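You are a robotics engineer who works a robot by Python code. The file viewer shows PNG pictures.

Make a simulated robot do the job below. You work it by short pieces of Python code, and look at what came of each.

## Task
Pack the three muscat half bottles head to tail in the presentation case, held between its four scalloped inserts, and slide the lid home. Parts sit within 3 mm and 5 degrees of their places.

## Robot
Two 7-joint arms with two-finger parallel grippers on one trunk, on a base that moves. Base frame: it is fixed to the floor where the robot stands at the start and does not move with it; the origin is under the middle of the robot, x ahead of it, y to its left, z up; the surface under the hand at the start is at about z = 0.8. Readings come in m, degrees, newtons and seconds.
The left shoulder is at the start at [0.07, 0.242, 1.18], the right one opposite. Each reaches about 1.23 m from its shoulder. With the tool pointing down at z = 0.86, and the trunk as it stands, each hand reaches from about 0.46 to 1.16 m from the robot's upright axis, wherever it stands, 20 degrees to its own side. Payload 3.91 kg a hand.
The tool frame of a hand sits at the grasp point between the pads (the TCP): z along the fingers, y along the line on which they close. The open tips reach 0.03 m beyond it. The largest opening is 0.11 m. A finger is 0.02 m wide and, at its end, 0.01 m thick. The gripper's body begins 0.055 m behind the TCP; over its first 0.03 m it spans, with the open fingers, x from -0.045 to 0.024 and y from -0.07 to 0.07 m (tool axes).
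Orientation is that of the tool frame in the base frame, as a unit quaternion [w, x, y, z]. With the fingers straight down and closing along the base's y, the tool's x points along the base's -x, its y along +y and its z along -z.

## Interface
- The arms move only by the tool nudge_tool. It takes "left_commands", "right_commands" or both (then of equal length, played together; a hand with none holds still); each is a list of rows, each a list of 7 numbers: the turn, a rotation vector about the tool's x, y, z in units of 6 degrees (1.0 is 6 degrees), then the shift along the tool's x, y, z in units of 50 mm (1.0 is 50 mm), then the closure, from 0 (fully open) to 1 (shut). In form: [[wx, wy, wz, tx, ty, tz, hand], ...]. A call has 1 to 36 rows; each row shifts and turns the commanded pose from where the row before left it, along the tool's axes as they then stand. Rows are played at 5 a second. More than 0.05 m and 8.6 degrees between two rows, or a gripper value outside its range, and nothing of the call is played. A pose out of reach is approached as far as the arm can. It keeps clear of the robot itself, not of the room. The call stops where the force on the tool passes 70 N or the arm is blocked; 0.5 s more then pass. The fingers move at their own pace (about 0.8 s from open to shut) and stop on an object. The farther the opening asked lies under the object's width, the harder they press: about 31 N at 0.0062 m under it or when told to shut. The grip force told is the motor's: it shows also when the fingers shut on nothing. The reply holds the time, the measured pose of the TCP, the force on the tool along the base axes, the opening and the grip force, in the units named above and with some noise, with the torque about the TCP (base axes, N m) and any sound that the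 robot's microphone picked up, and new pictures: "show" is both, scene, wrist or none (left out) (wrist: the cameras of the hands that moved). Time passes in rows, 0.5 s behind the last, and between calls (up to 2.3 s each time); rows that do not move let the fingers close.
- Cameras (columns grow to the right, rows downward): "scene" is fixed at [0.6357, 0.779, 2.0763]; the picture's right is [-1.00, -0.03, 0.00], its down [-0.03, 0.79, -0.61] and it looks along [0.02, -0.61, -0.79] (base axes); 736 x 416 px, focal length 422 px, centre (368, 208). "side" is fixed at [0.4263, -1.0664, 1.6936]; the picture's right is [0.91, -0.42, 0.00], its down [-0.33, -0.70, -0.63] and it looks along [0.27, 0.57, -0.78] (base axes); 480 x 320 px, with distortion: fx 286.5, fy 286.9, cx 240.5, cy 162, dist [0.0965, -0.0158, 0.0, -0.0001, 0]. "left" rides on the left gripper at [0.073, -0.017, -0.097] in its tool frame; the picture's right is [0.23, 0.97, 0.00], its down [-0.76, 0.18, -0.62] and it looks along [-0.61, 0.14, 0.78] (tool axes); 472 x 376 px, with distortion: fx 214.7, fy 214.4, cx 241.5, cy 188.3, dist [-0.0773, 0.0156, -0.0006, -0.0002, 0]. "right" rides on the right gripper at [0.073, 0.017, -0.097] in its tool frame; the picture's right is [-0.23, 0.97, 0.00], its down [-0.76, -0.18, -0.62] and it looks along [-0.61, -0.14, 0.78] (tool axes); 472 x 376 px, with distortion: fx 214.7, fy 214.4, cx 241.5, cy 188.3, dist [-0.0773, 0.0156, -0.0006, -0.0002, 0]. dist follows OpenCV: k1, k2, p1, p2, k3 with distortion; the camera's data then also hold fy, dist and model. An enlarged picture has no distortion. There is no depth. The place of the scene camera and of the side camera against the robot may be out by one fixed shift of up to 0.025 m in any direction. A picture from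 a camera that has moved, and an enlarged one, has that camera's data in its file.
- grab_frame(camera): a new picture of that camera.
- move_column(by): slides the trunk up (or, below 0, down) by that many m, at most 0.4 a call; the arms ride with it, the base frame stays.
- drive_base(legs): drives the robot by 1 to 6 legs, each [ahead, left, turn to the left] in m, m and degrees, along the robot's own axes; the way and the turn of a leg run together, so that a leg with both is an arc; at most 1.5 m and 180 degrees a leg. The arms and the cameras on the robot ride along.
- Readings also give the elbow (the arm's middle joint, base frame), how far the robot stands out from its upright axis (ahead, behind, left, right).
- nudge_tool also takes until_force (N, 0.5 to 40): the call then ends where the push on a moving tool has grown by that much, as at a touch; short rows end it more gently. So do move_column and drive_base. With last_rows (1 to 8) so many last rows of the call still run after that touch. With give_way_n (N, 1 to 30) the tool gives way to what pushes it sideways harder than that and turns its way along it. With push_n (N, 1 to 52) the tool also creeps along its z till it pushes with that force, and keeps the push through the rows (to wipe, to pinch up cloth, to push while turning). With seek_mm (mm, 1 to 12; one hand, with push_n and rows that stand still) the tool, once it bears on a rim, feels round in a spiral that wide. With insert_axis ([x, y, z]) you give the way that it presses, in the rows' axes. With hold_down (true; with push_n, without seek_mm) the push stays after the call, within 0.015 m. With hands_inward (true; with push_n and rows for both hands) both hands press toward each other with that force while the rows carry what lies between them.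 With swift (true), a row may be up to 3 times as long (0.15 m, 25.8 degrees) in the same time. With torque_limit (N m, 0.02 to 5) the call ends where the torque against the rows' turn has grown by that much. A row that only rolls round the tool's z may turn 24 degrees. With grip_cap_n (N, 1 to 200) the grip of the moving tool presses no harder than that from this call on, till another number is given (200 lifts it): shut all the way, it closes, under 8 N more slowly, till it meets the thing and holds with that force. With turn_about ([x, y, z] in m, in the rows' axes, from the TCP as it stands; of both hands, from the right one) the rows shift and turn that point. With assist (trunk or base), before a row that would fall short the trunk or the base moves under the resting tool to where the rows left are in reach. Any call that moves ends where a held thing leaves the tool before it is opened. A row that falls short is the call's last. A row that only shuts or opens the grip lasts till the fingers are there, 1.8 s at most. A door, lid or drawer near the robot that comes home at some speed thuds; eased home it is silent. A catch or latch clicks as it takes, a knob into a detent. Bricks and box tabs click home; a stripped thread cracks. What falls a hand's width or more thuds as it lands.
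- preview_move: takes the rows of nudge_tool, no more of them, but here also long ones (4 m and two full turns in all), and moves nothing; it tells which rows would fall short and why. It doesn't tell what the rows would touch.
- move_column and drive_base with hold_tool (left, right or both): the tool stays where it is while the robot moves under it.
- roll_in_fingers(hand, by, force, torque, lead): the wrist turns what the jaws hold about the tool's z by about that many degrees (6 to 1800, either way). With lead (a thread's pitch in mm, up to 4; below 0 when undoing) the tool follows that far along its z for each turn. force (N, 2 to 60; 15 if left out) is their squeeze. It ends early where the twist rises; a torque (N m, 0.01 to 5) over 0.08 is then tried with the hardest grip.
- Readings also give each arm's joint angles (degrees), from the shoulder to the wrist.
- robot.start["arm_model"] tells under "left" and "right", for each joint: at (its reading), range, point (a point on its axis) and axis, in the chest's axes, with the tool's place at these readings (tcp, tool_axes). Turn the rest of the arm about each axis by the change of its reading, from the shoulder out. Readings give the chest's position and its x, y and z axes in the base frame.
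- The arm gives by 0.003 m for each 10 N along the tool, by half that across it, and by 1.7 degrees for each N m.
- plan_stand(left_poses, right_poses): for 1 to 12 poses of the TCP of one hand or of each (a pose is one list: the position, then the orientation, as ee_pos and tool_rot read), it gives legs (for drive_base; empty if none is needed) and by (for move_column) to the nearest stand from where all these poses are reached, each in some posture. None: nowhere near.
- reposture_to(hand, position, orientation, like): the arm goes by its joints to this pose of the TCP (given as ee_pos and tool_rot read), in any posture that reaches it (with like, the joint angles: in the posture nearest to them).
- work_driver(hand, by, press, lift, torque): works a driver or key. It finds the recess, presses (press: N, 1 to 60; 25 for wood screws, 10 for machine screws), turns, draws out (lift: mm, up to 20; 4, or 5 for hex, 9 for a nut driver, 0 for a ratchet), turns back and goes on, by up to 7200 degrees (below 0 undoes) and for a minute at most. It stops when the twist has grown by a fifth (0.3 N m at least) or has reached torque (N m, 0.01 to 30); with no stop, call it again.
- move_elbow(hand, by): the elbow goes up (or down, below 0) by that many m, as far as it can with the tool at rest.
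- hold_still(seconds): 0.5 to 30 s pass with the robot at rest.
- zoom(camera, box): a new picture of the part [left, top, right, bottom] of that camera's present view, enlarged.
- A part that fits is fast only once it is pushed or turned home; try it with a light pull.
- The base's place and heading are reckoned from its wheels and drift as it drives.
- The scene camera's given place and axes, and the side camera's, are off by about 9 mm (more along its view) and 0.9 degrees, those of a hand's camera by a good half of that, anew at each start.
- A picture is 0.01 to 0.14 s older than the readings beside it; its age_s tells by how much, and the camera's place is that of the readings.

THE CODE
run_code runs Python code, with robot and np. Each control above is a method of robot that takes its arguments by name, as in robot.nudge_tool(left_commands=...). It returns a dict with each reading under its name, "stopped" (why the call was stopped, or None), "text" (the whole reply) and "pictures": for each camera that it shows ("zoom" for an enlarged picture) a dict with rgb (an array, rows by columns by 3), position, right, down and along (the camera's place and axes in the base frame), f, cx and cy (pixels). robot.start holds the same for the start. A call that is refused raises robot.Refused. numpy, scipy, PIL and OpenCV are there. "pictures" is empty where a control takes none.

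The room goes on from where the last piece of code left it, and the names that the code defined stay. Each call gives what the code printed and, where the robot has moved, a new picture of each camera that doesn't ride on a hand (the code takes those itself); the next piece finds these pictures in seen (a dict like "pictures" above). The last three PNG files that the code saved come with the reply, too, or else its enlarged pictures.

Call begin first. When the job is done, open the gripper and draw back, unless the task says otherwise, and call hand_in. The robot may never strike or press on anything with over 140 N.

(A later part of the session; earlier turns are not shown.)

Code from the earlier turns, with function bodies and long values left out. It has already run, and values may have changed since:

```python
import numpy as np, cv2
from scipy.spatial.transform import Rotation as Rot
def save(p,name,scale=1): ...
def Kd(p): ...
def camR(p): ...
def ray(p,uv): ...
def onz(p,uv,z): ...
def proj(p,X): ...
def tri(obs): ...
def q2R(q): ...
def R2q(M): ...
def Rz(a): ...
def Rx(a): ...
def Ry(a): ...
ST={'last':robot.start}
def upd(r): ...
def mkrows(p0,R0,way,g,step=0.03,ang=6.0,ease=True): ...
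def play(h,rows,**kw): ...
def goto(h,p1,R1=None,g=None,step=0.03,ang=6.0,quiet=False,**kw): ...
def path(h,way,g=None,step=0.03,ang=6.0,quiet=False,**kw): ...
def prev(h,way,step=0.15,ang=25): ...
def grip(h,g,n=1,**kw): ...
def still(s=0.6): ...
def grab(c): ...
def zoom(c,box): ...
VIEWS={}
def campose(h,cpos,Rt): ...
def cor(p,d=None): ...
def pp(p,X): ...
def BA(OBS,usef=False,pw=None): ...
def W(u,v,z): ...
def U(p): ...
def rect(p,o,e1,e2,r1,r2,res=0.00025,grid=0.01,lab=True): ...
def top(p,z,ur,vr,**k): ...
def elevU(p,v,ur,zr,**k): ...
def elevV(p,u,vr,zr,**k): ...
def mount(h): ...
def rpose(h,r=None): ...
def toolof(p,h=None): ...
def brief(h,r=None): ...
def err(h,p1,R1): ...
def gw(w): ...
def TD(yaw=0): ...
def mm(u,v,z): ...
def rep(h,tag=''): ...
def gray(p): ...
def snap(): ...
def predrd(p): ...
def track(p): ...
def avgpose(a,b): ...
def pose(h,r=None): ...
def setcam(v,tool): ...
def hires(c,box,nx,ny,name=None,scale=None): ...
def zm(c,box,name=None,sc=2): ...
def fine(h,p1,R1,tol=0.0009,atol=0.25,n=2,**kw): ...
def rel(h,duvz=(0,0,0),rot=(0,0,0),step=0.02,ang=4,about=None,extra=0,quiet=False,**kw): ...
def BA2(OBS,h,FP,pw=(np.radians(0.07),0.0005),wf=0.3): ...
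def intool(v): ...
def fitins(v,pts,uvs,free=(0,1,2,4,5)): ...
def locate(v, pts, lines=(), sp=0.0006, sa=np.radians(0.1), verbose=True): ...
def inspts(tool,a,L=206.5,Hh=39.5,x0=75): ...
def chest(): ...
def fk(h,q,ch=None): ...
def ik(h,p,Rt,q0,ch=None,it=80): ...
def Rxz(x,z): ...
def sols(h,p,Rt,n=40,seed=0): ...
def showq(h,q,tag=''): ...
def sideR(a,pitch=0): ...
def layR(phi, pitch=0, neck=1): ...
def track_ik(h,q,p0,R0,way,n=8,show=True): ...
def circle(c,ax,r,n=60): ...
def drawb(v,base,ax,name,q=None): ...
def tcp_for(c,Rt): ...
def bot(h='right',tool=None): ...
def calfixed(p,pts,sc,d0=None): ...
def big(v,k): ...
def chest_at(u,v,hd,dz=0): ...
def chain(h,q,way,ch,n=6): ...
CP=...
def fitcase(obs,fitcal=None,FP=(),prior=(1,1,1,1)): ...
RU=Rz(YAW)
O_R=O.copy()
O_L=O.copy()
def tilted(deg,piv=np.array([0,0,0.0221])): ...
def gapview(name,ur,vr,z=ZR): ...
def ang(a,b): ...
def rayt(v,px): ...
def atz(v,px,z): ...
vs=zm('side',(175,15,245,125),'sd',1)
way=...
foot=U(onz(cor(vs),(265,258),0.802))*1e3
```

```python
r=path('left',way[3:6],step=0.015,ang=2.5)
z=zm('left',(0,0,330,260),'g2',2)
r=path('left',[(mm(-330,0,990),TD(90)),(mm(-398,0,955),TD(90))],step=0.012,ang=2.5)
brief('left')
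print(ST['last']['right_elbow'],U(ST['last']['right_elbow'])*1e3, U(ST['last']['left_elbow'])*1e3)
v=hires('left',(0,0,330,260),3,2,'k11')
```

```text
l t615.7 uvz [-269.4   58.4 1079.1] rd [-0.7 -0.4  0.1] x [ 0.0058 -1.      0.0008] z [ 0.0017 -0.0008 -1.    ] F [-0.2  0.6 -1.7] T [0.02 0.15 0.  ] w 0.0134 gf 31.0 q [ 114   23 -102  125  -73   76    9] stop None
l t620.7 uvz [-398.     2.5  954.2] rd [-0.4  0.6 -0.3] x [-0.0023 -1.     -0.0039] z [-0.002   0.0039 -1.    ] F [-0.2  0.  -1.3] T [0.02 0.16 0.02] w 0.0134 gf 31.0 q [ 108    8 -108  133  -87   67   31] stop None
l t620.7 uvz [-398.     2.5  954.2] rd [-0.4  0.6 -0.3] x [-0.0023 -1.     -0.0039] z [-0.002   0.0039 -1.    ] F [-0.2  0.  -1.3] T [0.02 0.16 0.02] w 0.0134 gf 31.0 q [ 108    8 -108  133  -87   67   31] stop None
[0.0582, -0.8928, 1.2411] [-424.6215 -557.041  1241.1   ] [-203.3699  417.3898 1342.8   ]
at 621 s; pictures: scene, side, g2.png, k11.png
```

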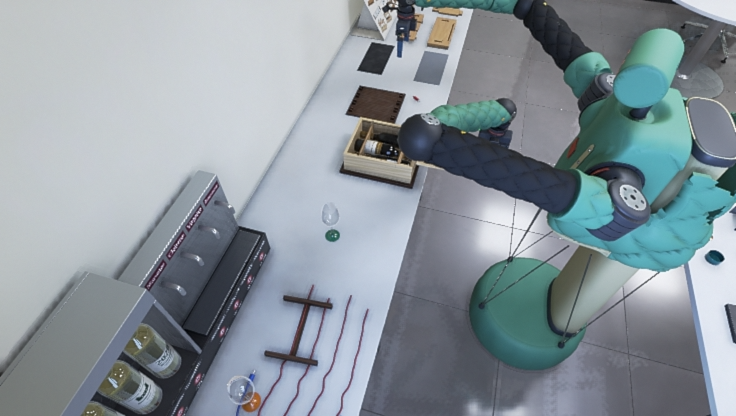

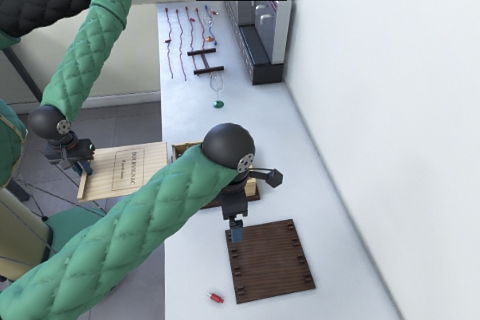

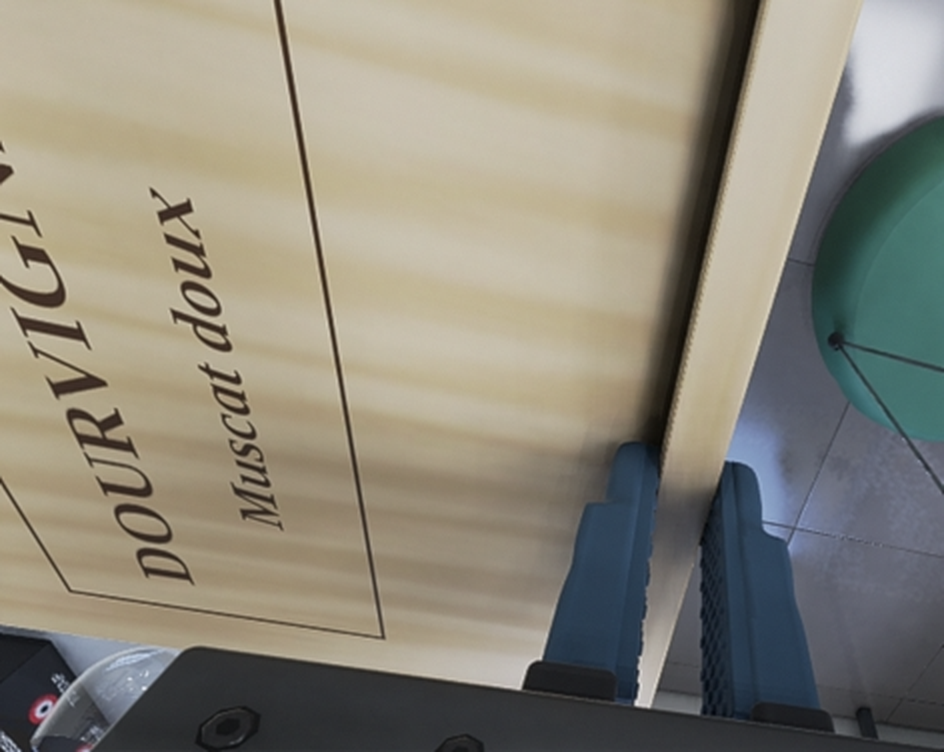

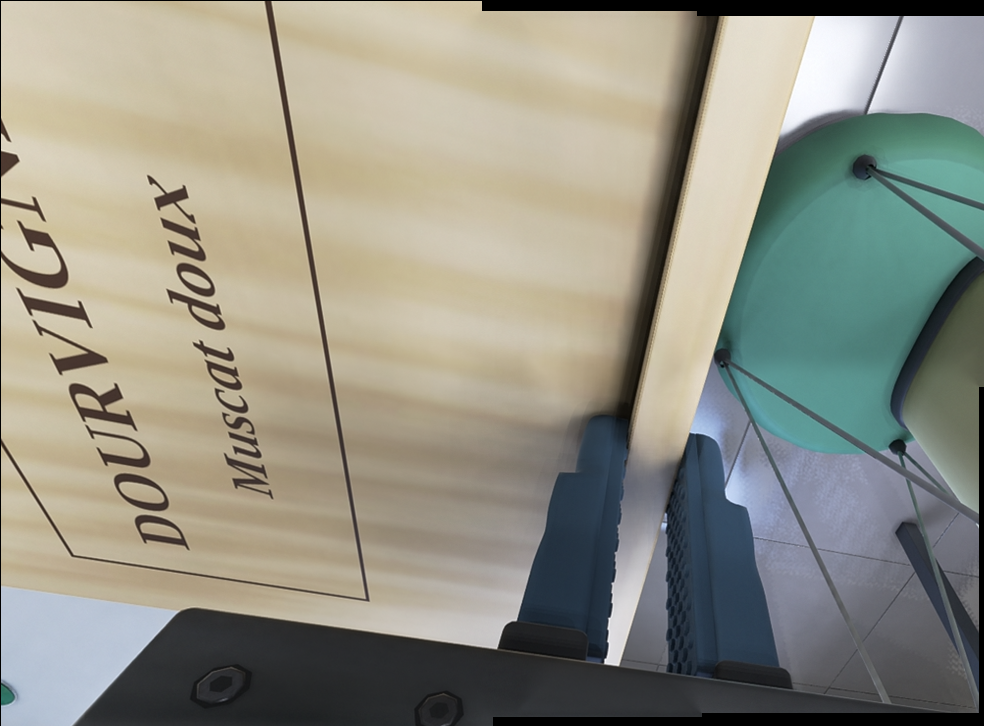

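```python
O=O_R.copy()
w=[(mm(-20,-150,1100),TD(180)),(mm(-30,-10,1030),TD(180))]
prev('right',w)
r=path('right',w,step=0.025)
still(0.6)
v=hires('right',(40,20,440,300),3,3,'r1')
O=O_L.copy()
```

```text
4 rows: every row is in reach
r t624.5 uvz [ -29.8   -9.4 1029.5] rd [ 0.9 -0.5  0.3] x [ 1.     0.    -0.004] z [-0.004  -0.0009 -1.    ] F [-0.2  0.4  0.5] T [-0.01  0.02  0.01] w 0.1097 gf 0.1 q [ 94  41 -91 106 -87  91  64] stop None
at 625 s; pictures: scene, side, r1.png
```

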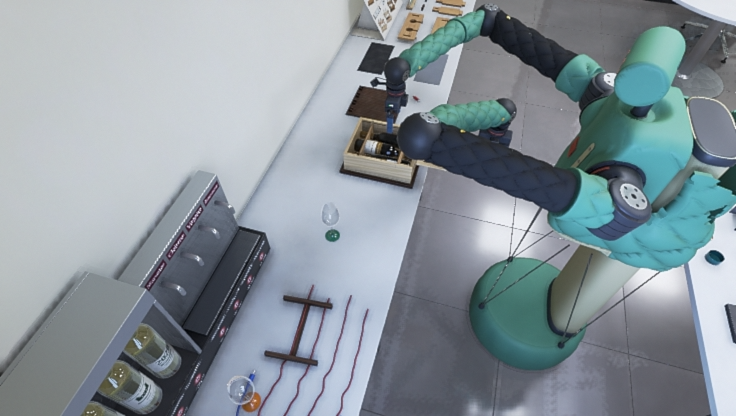

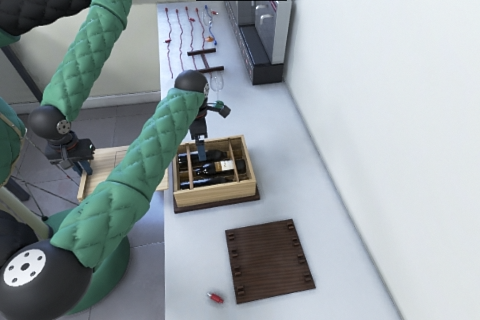

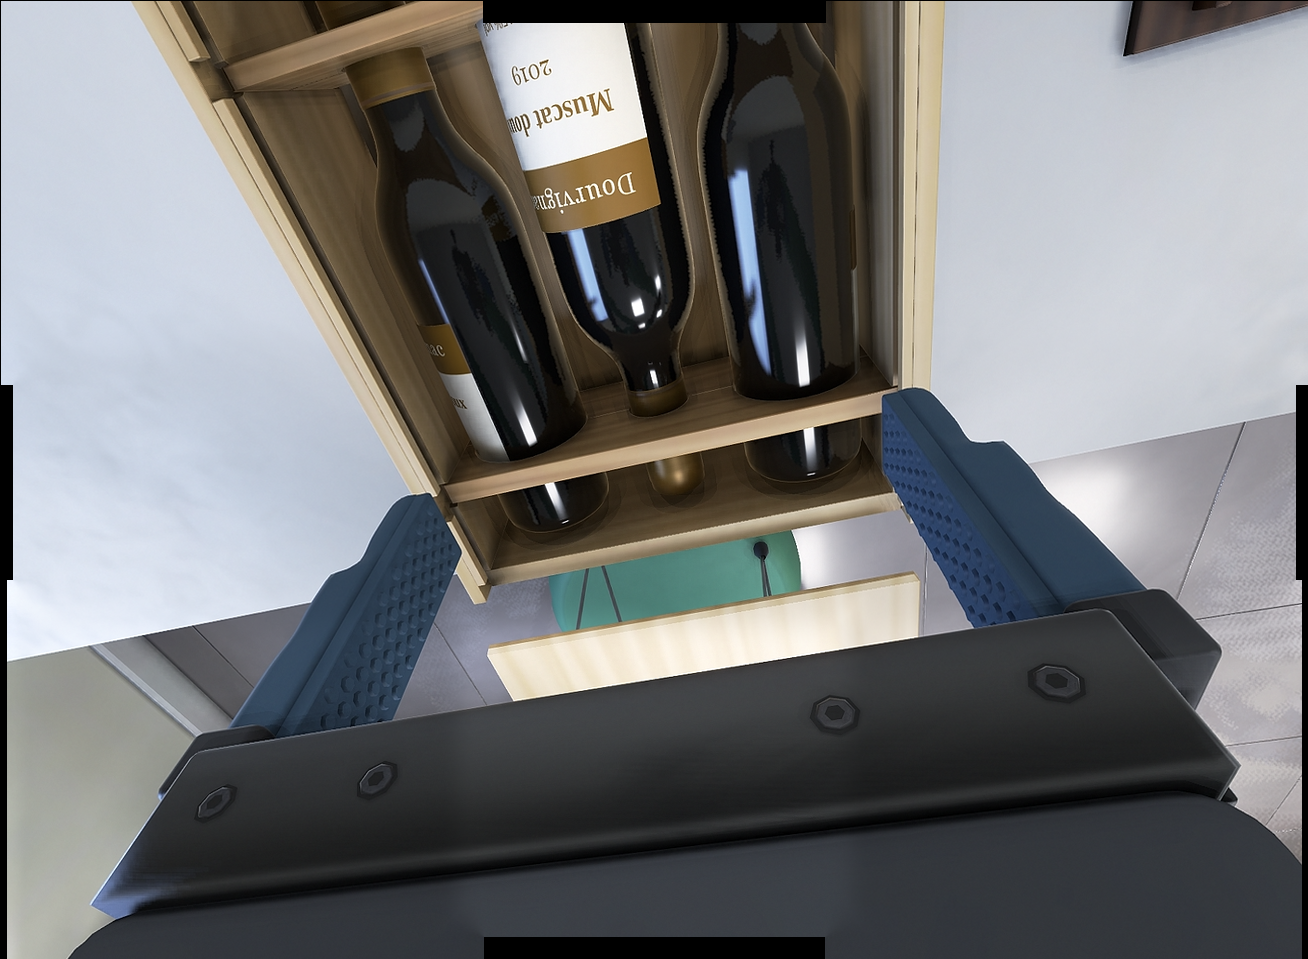

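```python
O=O_R.copy()
r=goto('right',mm(-115,-17,995),TD(180),step=0.02)
O=O_L.copy()
r=goto('left',mm(-398,0,926),TD(90),step=0.006)
fine('left',mm(-398,0,926),TD(90))
still(0.6)
v=hires('right',(60,40,420,240),4,2,'r2')
```

```text
r t626.7 uvz [-114.4  -19.2  995.4] rd [ 0.6  0.  -0.2] x [ 1.     -0.0002 -0.0014] z [-0.0014  0.0002 -1.    ] F [ 0.1  0.1 -0.9] T [ 0.03 -0.    0.  ] w 0.1097 gf 0.1 q [ 92  46 -91 118 -89  90  71] stop None
l t628.1 uvz [-398.7   -2.1  925.5] rd [-0.3  0.8 -0.3] x [-0.0027 -1.      0.0003] z [ 0.0019 -0.0003 -1.    ] F [ 0.4  0.5 -1.1] T [0.01 0.16 0.01] w 0.0134 gf 31.1 q [ 106    7 -110  132  -90   66   33] stop None
  fine: err 1.62 mm 0.25 deg
l t630.0 uvz [-399.6   -0.1  925.8] rd [-0.8  0.1 -0.4] x [-0.0015 -1.     -0.0008] z [-0.0041  0.0008 -1.    ] F [ 0.3 -0.5 -1.3] T [0.02 0.15 0.  ] w 0.0134 gf 30.8 q [ 106    7 -110  132  -90   66   32] stop None
at 631 s; pictures: scene, side, r2.png
```

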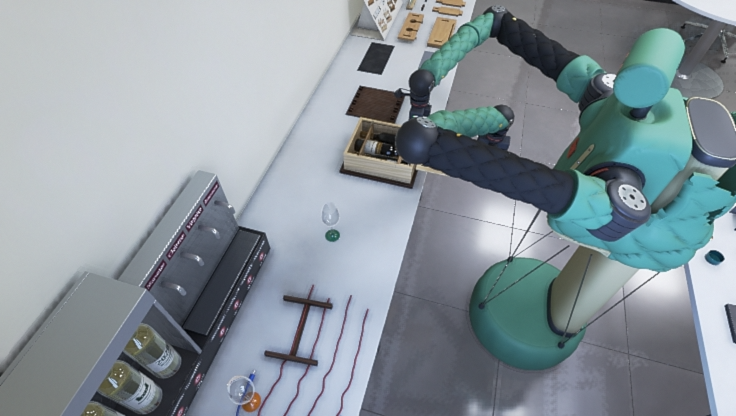

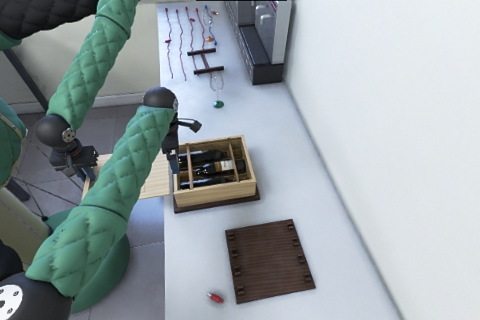

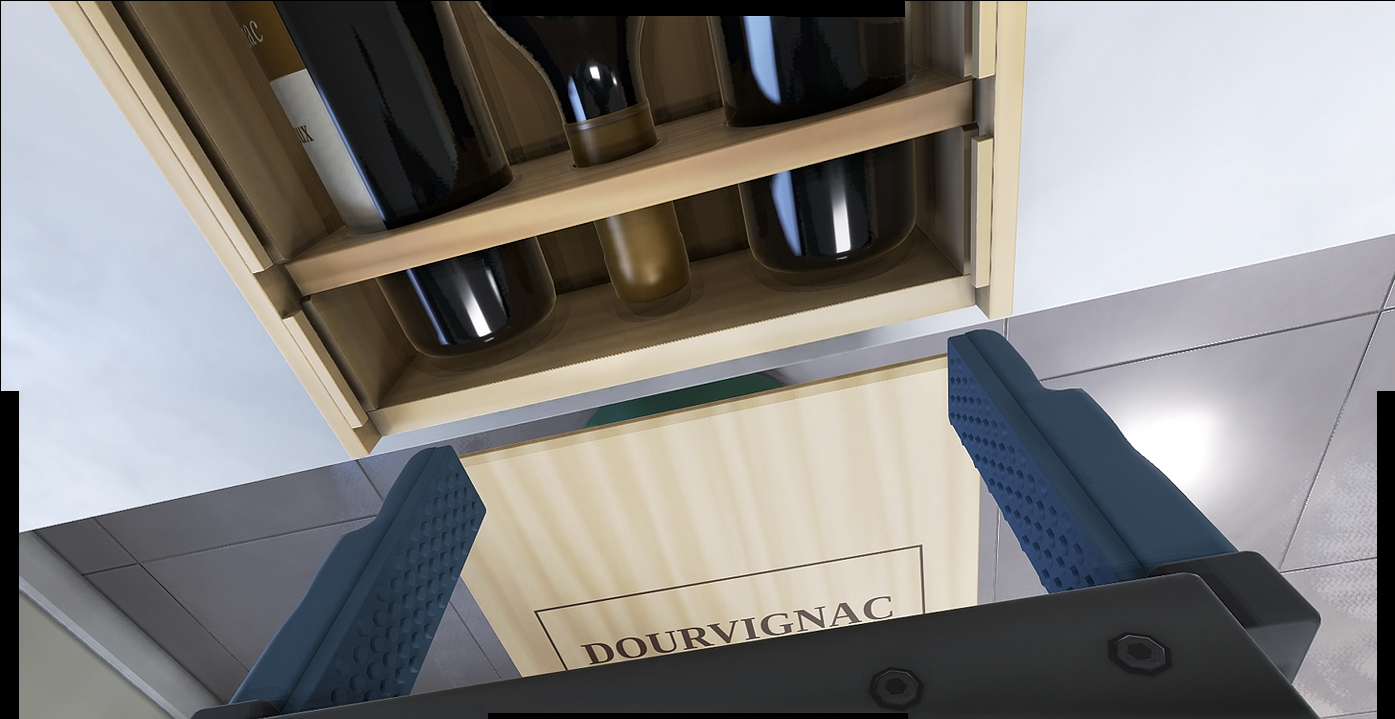

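```python
grip('right',gw(0.01),n=3)
still(0.5)
v=hires('right',(100,60,380,240),4,2,'r3')
```

```text
r t632.2 uvz [-115.   -18.   995.1] rd [ 0.3 -0.5 -1. ] x [1.     0.0009 0.0041] z [ 0.0041  0.0036 -1.    ] F [ 0.4  0.1 -0.6] T [ 0.02  0.01 -0.01] w 0.01 gf 0.1 q [ 92  47 -91 118 -90  89  71] stop None
at 633 s; pictures: scene, side, r3.png
```

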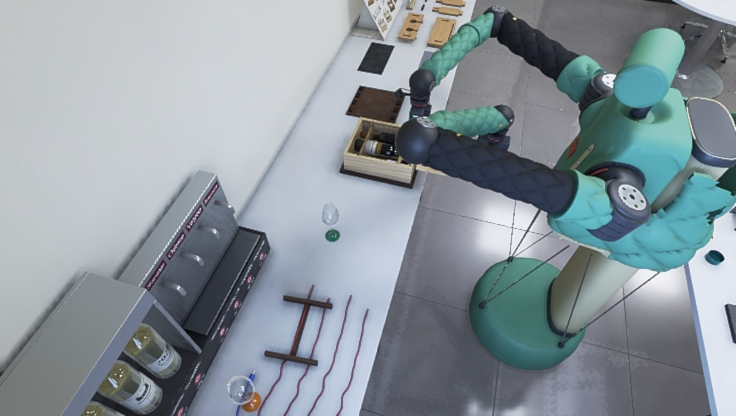

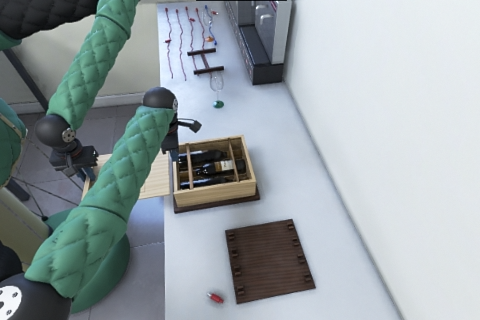

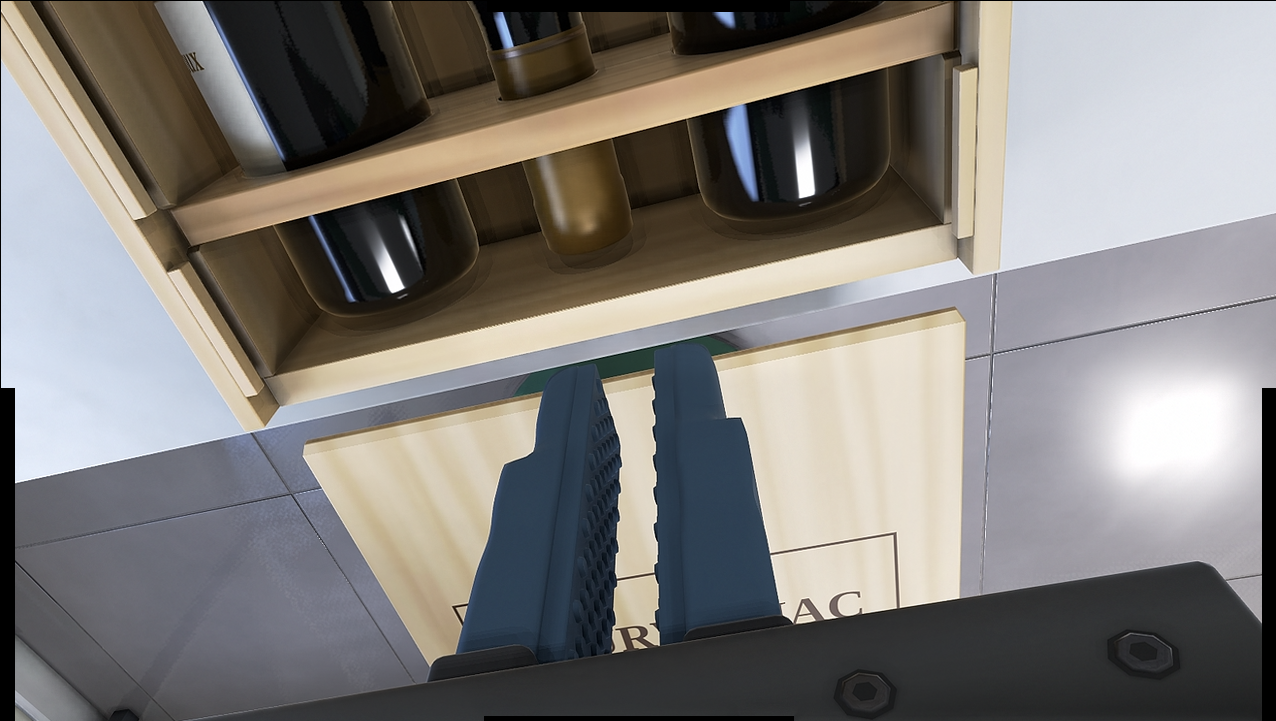

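```python
print(CP)
a=zm('right',(125,125,205,195),'cl',2); b=zm('right',(275,95,355,165),'cr',2)
VIEWS['cl']=a; VIEWS['cr']=b
print(a['rgb'].shape,a['f'],a['cx'],a['cy'], 'tool' in a)
```

```text
{'FL': (135, 110.7, 897.3), 'FR': (135, -110.7, 897.3), 'NL': (-135, 110.7, 897.3), 'NR': (-135, -110.7, 897.3), 'NRi': (-135, -104.2, 897.3), 'NLi': (-135, 104.2, 897.3), 'FLi': (124.7, 104.2, 897.3), 'FRi': (124.7, -104.2, 897.3), 'Ra': (-124.6, -100.3, 897.3), 'Rb': (-85.4, -100.3, 897.3), 'Rc': (-71.3, -100.3, 897.3), 'Rd': (73.2, -100.3, 897.3), 'Re': (83.2, -100.3, 897.3), 'La': (-124.6, 100.3, 897.3), 'Lb': (-85.4, 100.3, 897.3), 'Lc': (-71.3, 100.3, 897.3), 'Ld': (73.2, 100.3, 897.3), 'Le': (83.2, 100.3, 897.3)}
(376, 472, 3) 1121.3 644.5 340.2 True
at 633 s; pictures: cl.png, cr.png
```

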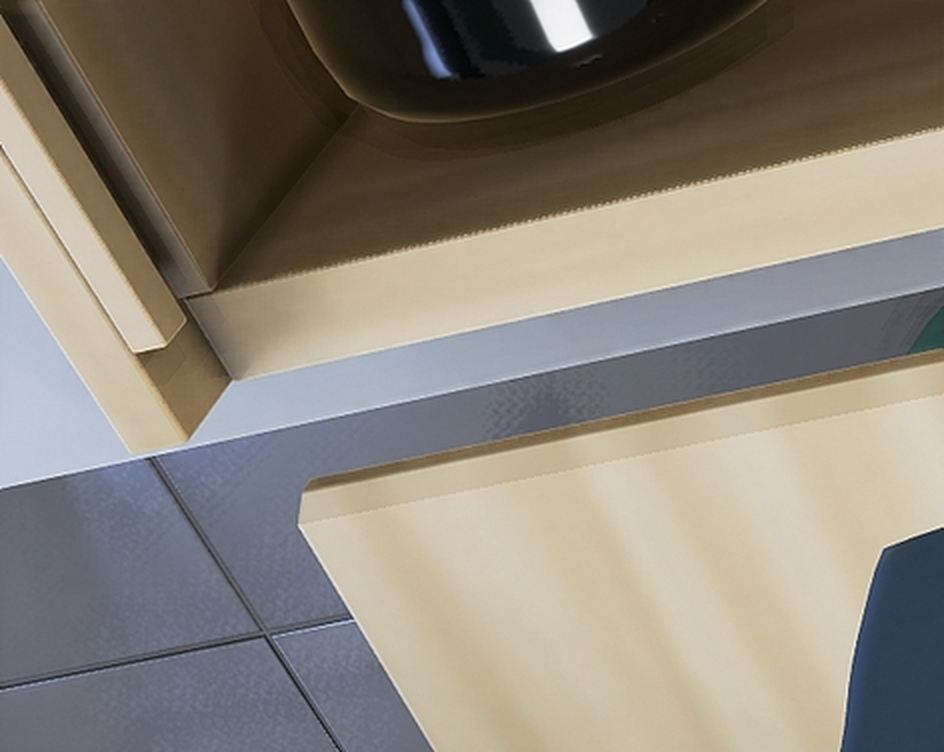

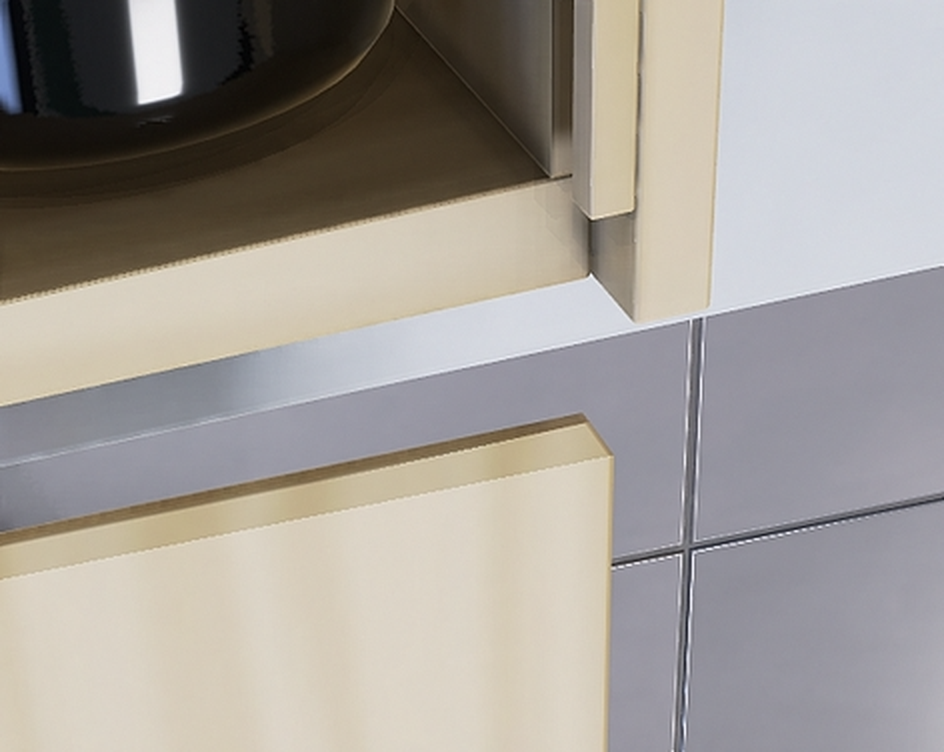

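```python
O=O_R.copy()
def conv(v,px,ref,sc=2):
    # pixel of a zoom (shown at scale sc) -> pixel of the mosaic 'ref' (same camera pose)
    x=((px[0]+0.5)/sc-0.5-v['cx'])/v['f']; y=((px[1]+0.5)/sc-0.5-v['cy'])/v.get('fy',v['f'])
    return np.array([x*ref['f']+ref['cx'], y*ref.get('fy',ref['f'])+ref['cy']])
ref=VIEWS['r3']; a=VIEWS['cl']; b=VIEWS['cr']
print({k:(ref[k] if k!='rgb' else None) for k in ('f','cx','cy')}, np.array(a['right']),np.array(b['right']),np.array(ref['right']))
pts=[(CP['NL'],conv(a,(126,455),ref)),(CP['NLi'],conv(a,(189,441),ref)),(CP['La'],conv(a,(167,347),ref)),((-135,104.2,886),conv(a,(233,379),ref)),
     (CP['NR'],conv(b,(710,304),ref)),(CP['NRi'],conv(b,(636,322),ref)),(CP['Ra'],conv(b,(591,219),ref)),((-135,-104.2,886),conv(b,(590,274),ref)),
     (CP['Rb'],np.array([960,69.])),(CP['Lc'],np.array([146,217.]))]
for X,uv in pts: print(X,uv.round(1),pp(cor(ref),mm(*X))[0].round(1))
q=cor(locate(ref,pts)); QR=q
for nm,vv,px in [('Lsh',a,(298,525)),('Rsh',b,(613,455)),('Lside',a,(434,750)),('Rside',b,(608,750)),('Lnose',a,(304,492)),('Rnose',b,(588,422))]:
    print(nm,[(U(onz(q,conv(vv,px,ref),z/1e3))*1e3).round(1) for z in (894,896,898)])
for nm,px in [('Lside2',(428,664)),('Rside2',(960,597)),('pfR',(896,534)),('pfL',(454,606))]:
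    print(nm,[(U(onz(q,px,z/1e3))*1e3).round(1) for z in (894,896,898)])
for nm,vv,px in [('ledgeL',a,(233,379)),('ledgeR',b,(590,274))]:
    print(nm,[(U(onz(q,conv(vv,px,ref),z/1e3))*1e3).round(1) for z in (885,886,887)])
O=O_L.copy()
```

```text
{'f': 772.55, 'cx': np.float64(644.1532022997727), 'cy': np.float64(509.55865088915635)} [-0.4647 -0.8855 -0.0044] [-0.4647 -0.8855 -0.0044] [-0.4647 -0.8855 -0.0044]
(-135, 110.7, 897.3) [243.3 431.7] [244.9 432.1]
(-135, 104.2, 897.3) [265.  426.9] [264. 428.]
(-124.6, 100.3, 897.3) [257.5 394.5] [257.3 396.4]
(-135, 104.2, 886) [280.2 405.6] [277.9 408.9]
(-135, -110.7, 897.3) [999.5 268.1] [994.8 270.3]
(-135, -104.2, 897.3) [973.6 274.4] [969.4 275.8]
(-124.6, -100.3, 897.3) [957.8 238.3] [954.7 241. ]
(-135, -104.2, 886) [957.4 257.6] [956.2 260.2]
(-85.4, -100.3, 897.3) [960.  69.] [956.4  73.7]
(-71.3, 100.3, 897.3) [146. 217.] [146.2 218.4]
shift uvz [-0.58  0.63 -0.44] rot [ 0.02  0.03 -0.04] res [ 1.7 -0.7 -0.4 -0.1  0.3  0.4 -1.4  1.7 -1.1 -0.2 -0.7 -0.8  0.1  0.1  1.5  0.3  0.   0.9  0.2 -0.7]
Lsh [array([-149.2,  100.5,  894. ]), array([-148.1,   99.1,  896. ]), array([-147. ,   97.7,  898. ])]
Rsh [array([-150.3, -103.7,  894. ]), array([-149.2, -103. ,  896. ]), array([-148.1, -102.4,  898. ])]
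Lside [array([-182.2,  100.8,  894. ]), array([-180.8,   99.4,  896. ]), array([-179.4,   98.1,  898. ])]
Rside [array([-185.1, -103.7,  894. ]), array([-183.7, -103.1,  896. ]), array([-182.3, -102.5,  898. ])]
Lnose [array([-145.4,   97.7,  894. ]), array([-144.4,   96.3,  896. ]), array([-143.3,   95. ,  898. ])]
Rnose [array([-146.2, -101.2,  894. ]), array([-145.1, -100.6,  896. ]), array([-144.1, -100. ,  898. ])]
Lside2 [array([-251.7,  101.7,  894. ]), array([-249.6,  100.3,  896. ]), array([-247.6,   98.9,  898. ])]
Rside2 [array([-261.2, -103.6,  894. ]), array([-259., -103.,  896.]), array([-256.9, -102.3,  898. ])]
pfR [array([-225.2,  -81.9,  894. ]), array([-223.4,  -81.5,  896. ]), array([-221.5,  -81.1,  898. ])]
pfL [array([-223.5,   79.1,  894. ]), array([-221.7,   78. ,  896. ]), array([-219.9,   76.8,  898. ])]
ledgeL [array([-134.9,  104. ,  885. ]), array([-134.4,  103.3,  886. ]), array([-134. ,  102.6,  887. ])]
ledgeR [array([-135.2, -104. ,  885. ]), array([-134.8, -103.7,  886. ]), array([-134.3, -103.4,  887. ])]
at 633 s; pictures: none, as the robot has not moved
```

```python
O=O_L.copy()
r=rel('left',(6,0,0),rot=(0,-0.45,0.35),step=0.002,extra=2)
still(0.6); brief('left')
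def look2(n):
    a=zm('right',(125,125,205,195),n+'l',2); b=zm('right',(275,95,355,165),n+'r',2)
    VIEWS[n+'l']=a; VIEWS[n+'r']=b
    return a,b
a,b=look2('c2')
```

```text
l t634.1 uvz [-391.3   -0.3  925.4] rd [-0.1  1.  -1. ] x [ 0.0057 -1.     -0.0007] z [ 0.0046  0.0007 -1.    ] F [ 0.3  0.4 -1.7] T [-0.02  0.14 -0.02] w 0.0134 gf 31.2 q [ 106    8 -110  132  -91   66   32] stop None
l t634.7 uvz [-391.3   -0.3  925.5] rd [-0.  1. -1.] x [ 0.0057 -1.     -0.0006] z [ 0.0046  0.0006 -1.    ] F [ 0.5 -0.6 -1.3] T [-0.    0.13  0.  ] w 0.0134 gf 31.0 q [ 106    8 -110  132  -91   66   32] stop None
at 635 s; pictures: scene, side, c2l.png, c2r.png
```

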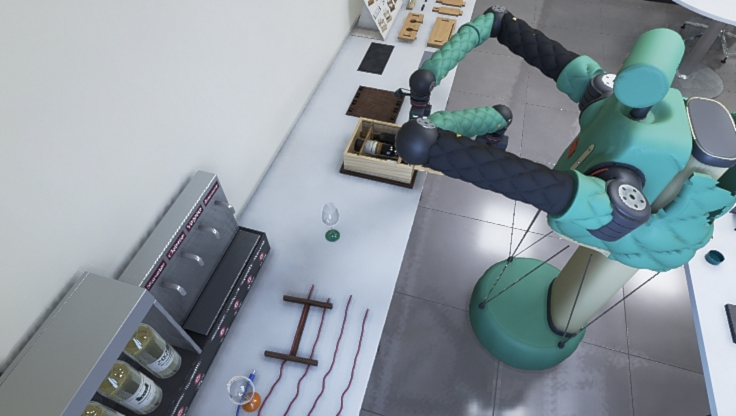

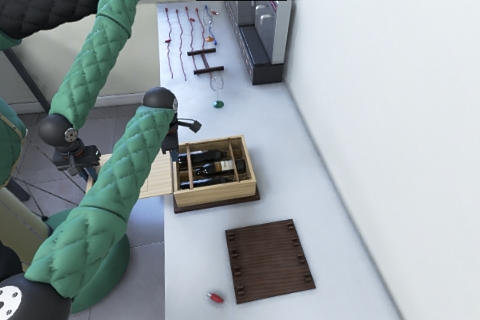

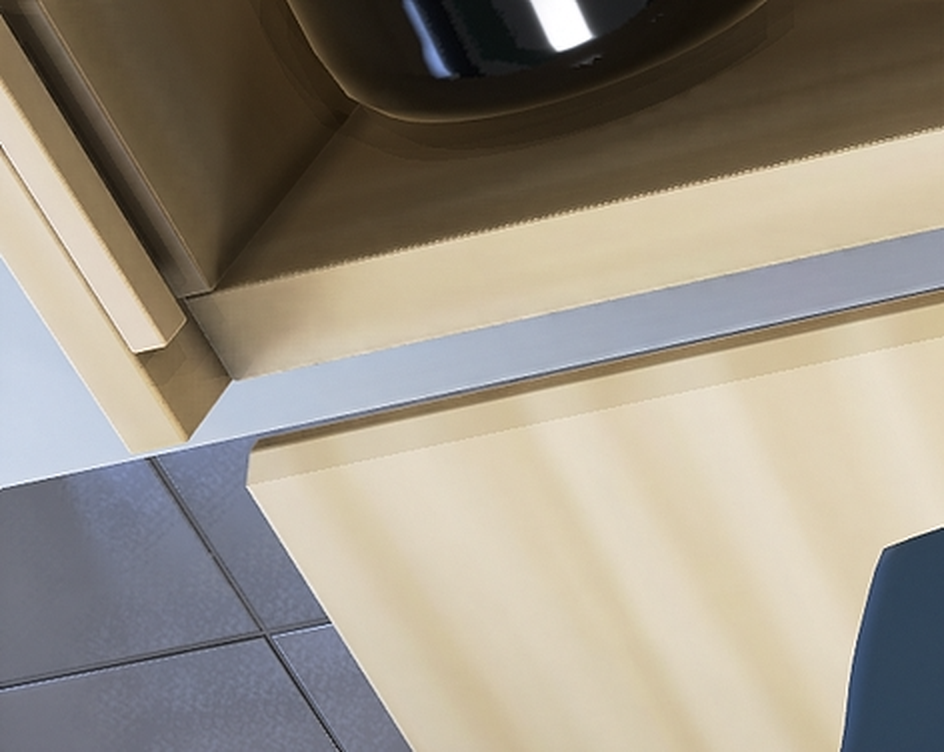

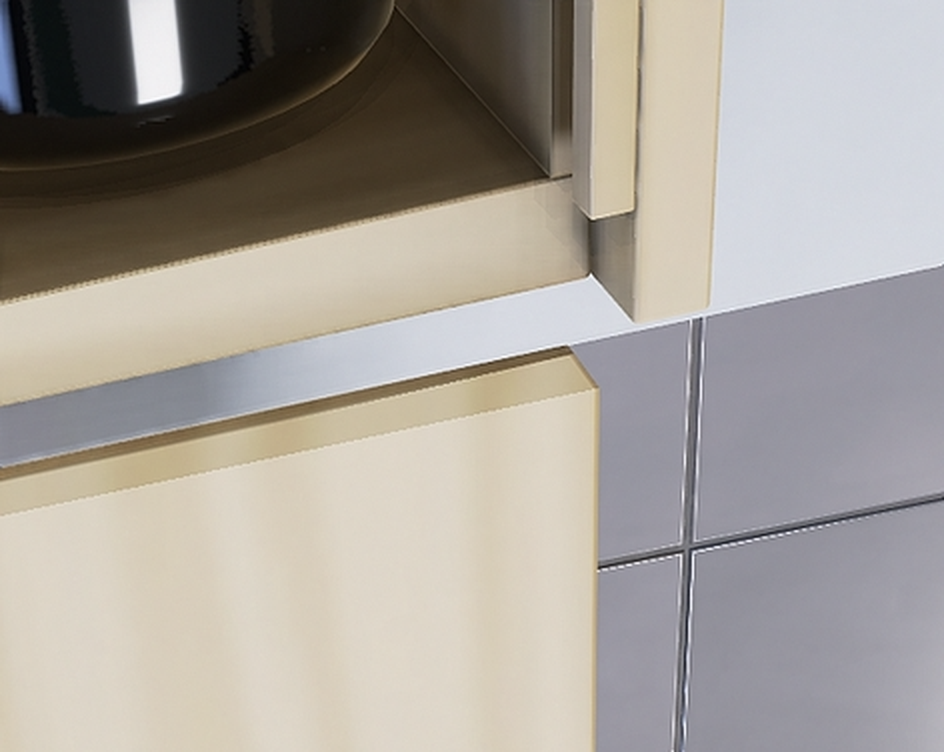

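```python
O=O_R.copy()
PR0=pose('right')
Rt=RU@Rot.from_euler('y',25,degrees=True).as_matrix()@RU.T@TD(180)
w=[(mm(-60,-17,1010),TD(180)),(mm(20,-17,990),Rt)]
prev('right',w)
path('right',w,step=0.02,ang=5)
still(0.6)
v=hires('right',(120,100,370,240),4,2,'r4')
O=O_L.copy()
```

```text
2 rows: every row is in reach
r t637.2 uvz [ 18.  -16.9 987.4] rd [ 0.6 -0.6 -1. ] x [ 0.9047 -0.0008 -0.4261] z [-0.4261 -0.0001 -0.9047] F [0.3 0.1 0.2] T [ 0.02 -0.01  0.02] w 0.01 gf 0.1 q [ 90  34 -92  86 -70 104  54] stop None
at 638 s; pictures: scene, side, r4.png
```

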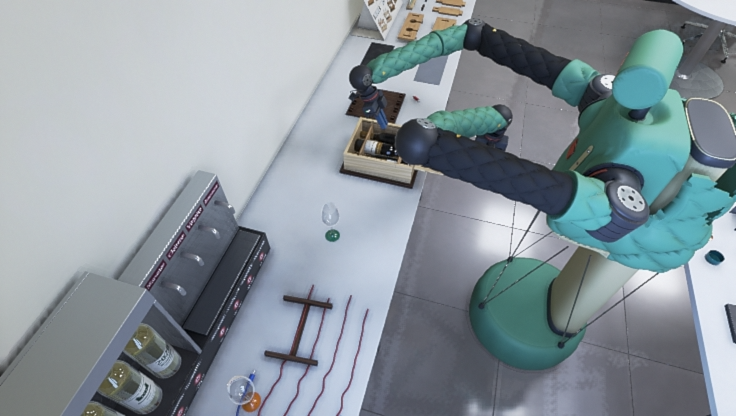

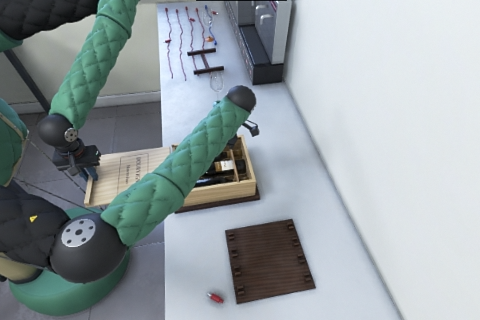

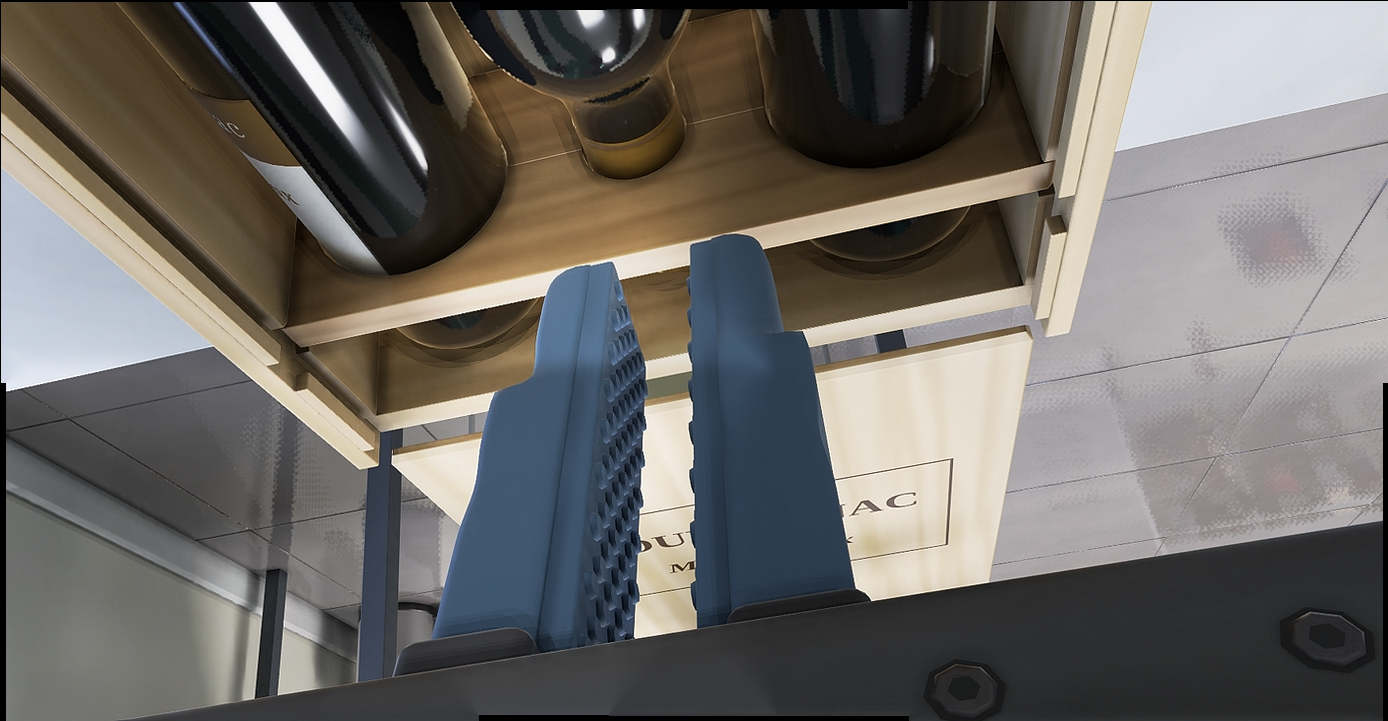

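```python
a4=zm('right',(160,160,215,204),'d1l',2); b4=zm('right',(282,128,337,172),'d1r',2)
VIEWS['d1l']=a4; VIEWS['d1r']=b4
```

```text
at 638 s; pictures: d1l.png, d1r.png
```

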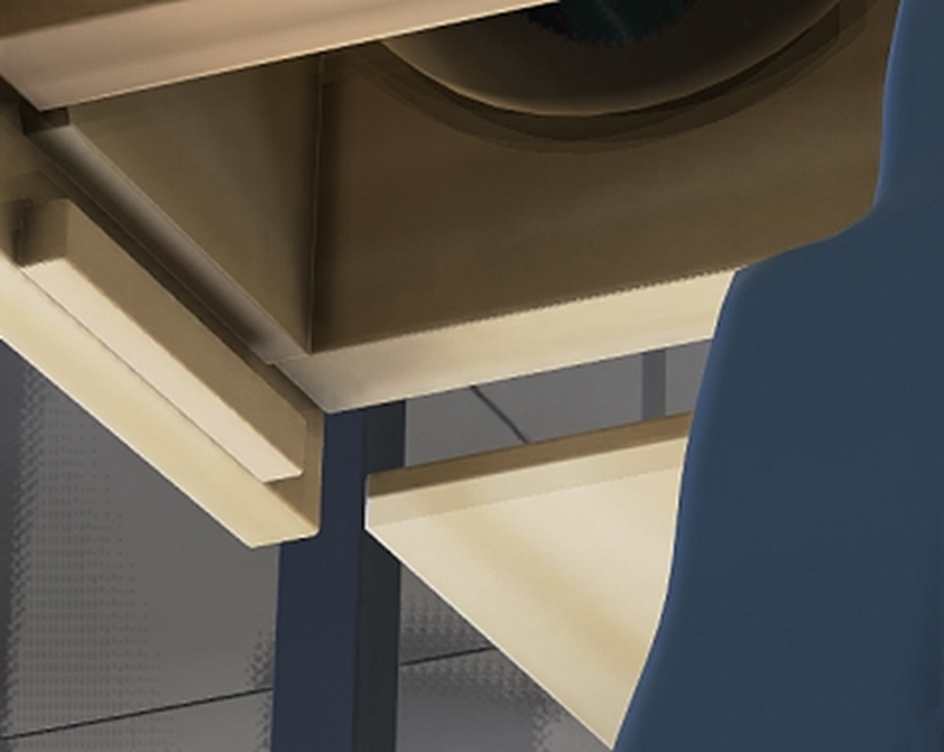

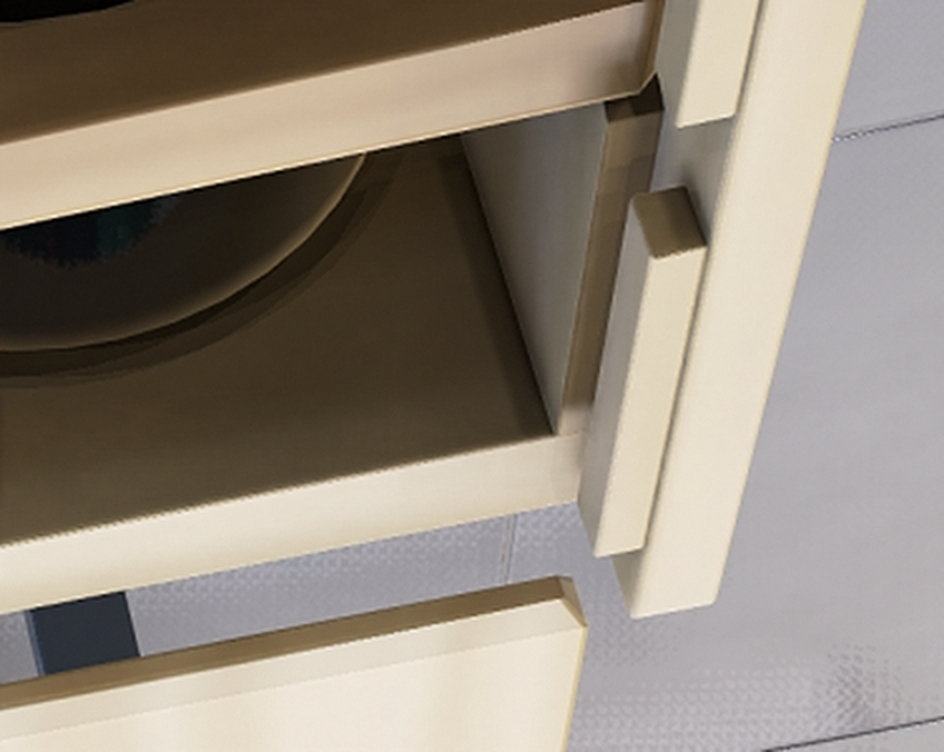

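```python
O=O_R.copy()
ref4=VIEWS['r4']
pts4=[(CP['NL'],conv(a4,(251,547),ref4)),(CP['NLi'],conv(a4,(319,535),ref4)),(CP['La'],conv(a4,(302,474),ref4)),(CP['Lb'],conv(a4,(66,257),ref4)),
      (CP['NR'],conv(b4,(716,604),ref4)),(CP['NRi'],conv(b4,(632,618),ref4)),(CP['Ra'],conv(b4,(596,556),ref4)),(CP['Rb'],conv(b4,(652,257),ref4)),(CP['Rc'],conv(b4,(679,127),ref4))]
Q4=cor(locate(ref4,pts4))
ref=VIEWS['r3']; a=VIEWS['c2l']; b=VIEWS['c2r']
def T2(v1,p1,v2,p2):
    r=tri([(QR,conv(v1,p1,ref)),(Q4,conv(v2,p2,ref4))]); return (U(r[0])*1e3).round(1), np.round(np.array(r[1])*1e3,1)
for nm,args in [('NLi',(a,(189,441),a4,(319,535))),('La',(a,(167,347),a4,(302,474))),('La_bot',(a,(186,320),a4,(304,417))),('ledgeL',(a,(233,379),a4,(327,413))),('ledgeL_in',(a,(214,291),a4,(311,353))),
                ('Lsh',(a,(246,486),a4,(365,528))),('Lnose_top',(a,(251,453),a4,(369,499))),('Lnose_bot',(a,(260,440),a4,(369,475))),
                ('NRi',(b,(636,322),b4,(632,618))),('Ra',(b,(591,219),b4,(596,556))),('ledgeR_in',(b,(551,178),b4,(556,435))),
                ('Rsh',(b,(599,387),b4,(586,626))),('Rnose_top',(b,(574,354),b4,(564,597))),('Rnose_bot',(b,(568,346),b4,(558,575)))]:
    print(nm,*T2(*args))
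for nm,px in [('pf_fR',(953,459)),('pf_rR',(948,545)),('sideR',(990,581))]:
    print(nm,[(U(onz(Q4,px,z/1e3))*1e3).round(1) for z in (893,895,897)])
O=O_L.copy()
```

```text
shift uvz [ 1.13  1.04 -1.32] rot [ 0.08 -0.06 -0.03] res [ 0.1 -0.   0.  -0.3  0.5  0.4 -0.8  0.  -0.8 -0.4 -0.2 -0.  -0.   0.6  0.4 -0.3 -0.1 -0.4]
NLi [-135.1  104.2  897.3] [0.1 0.1]
La [-124.5  100.5  897.1] [0. 0.]
La_bot [-124.4  100.5  891.6] [0.1 0.1]
ledgeL [-134.8  103.8  885.2] [0. 0.]
ledgeL_in [-124.6  100.2  885.1] [0. 0.]
Lsh [-144.   104.5  892.5] [0. 0.]
Lnose_top [-140.8  102.5  891.4] [0. 0.]
Lnose_bot [-140.8  102.5  888.9] [0.1 0.1]
NRi [-135.4 -104.4  897.1] [0.1 0.1]
Ra [-124.7 -100.4  897. ] [0. 0.]
ledgeR_in [-125.  -100.3  884.9] [0. 0.]
Rsh [-143.6 -102.7  892.4] [0. 0.]
Rnose_top [-140.2 -100.8  891.1] [0. 0.]
Rnose_bot [-140.4 -100.9  888.8] [0. 0.]
pf_fR [array([-218.6,  -81.2,  893. ]), array([-214.1,  -80.6,  895. ]), array([-209.7,  -80. ,  897. ])]
pf_rR [array([-310.8,  -81.8,  893. ]), array([-305.1,  -81.2,  895. ]), array([-299.5,  -80.6,  897. ])]
sideR [array([-374. , -104.3,  893. ]), array([-367.5, -103.4,  895. ]), array([-361. , -102.5,  897. ])]
at 638 s; pictures: none, as the robot has not moved
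```

```python
O=O_L.copy()
r=rel('left',(3,0,-1.7),rot=(0,0,-0.22),step=0.001,extra=2,until_force=4)
still(0.6); brief('left')
def look4(n):
    a=zm('right',(160,160,215,204),n+'l',2); b=zm('right',(282,128,337,172),n+'r',2)
    return a,b
a5,b5=look4('d2')
```

```text
l t639.3 uvz [-388.1    1.1  923.6] rd [-1.  -0.4  0. ] x [ 0.0056 -1.     -0.0003] z [ 0.0036  0.0003 -1.    ] F [ 0.5 -0.5 -2. ] T [-0.02  0.14  0.01] w 0.0134 gf 30.6 q [ 106    8 -110  132  -90   66   32] stop None
l t639.9 uvz [-388.1    1.1  923.7] rd [-1.  -0.3  0. ] x [ 0.0056 -1.     -0.0002] z [ 0.0038  0.0003 -1.    ] F [-0.2 -0.6 -1.2] T [ 0.04  0.18 -0.03] w 0.0134 gf 31.3 q [ 106    8 -110  132  -90   66   32] stop None
at 640 s; pictures: scene, side, d2l.png, d2r.png
```

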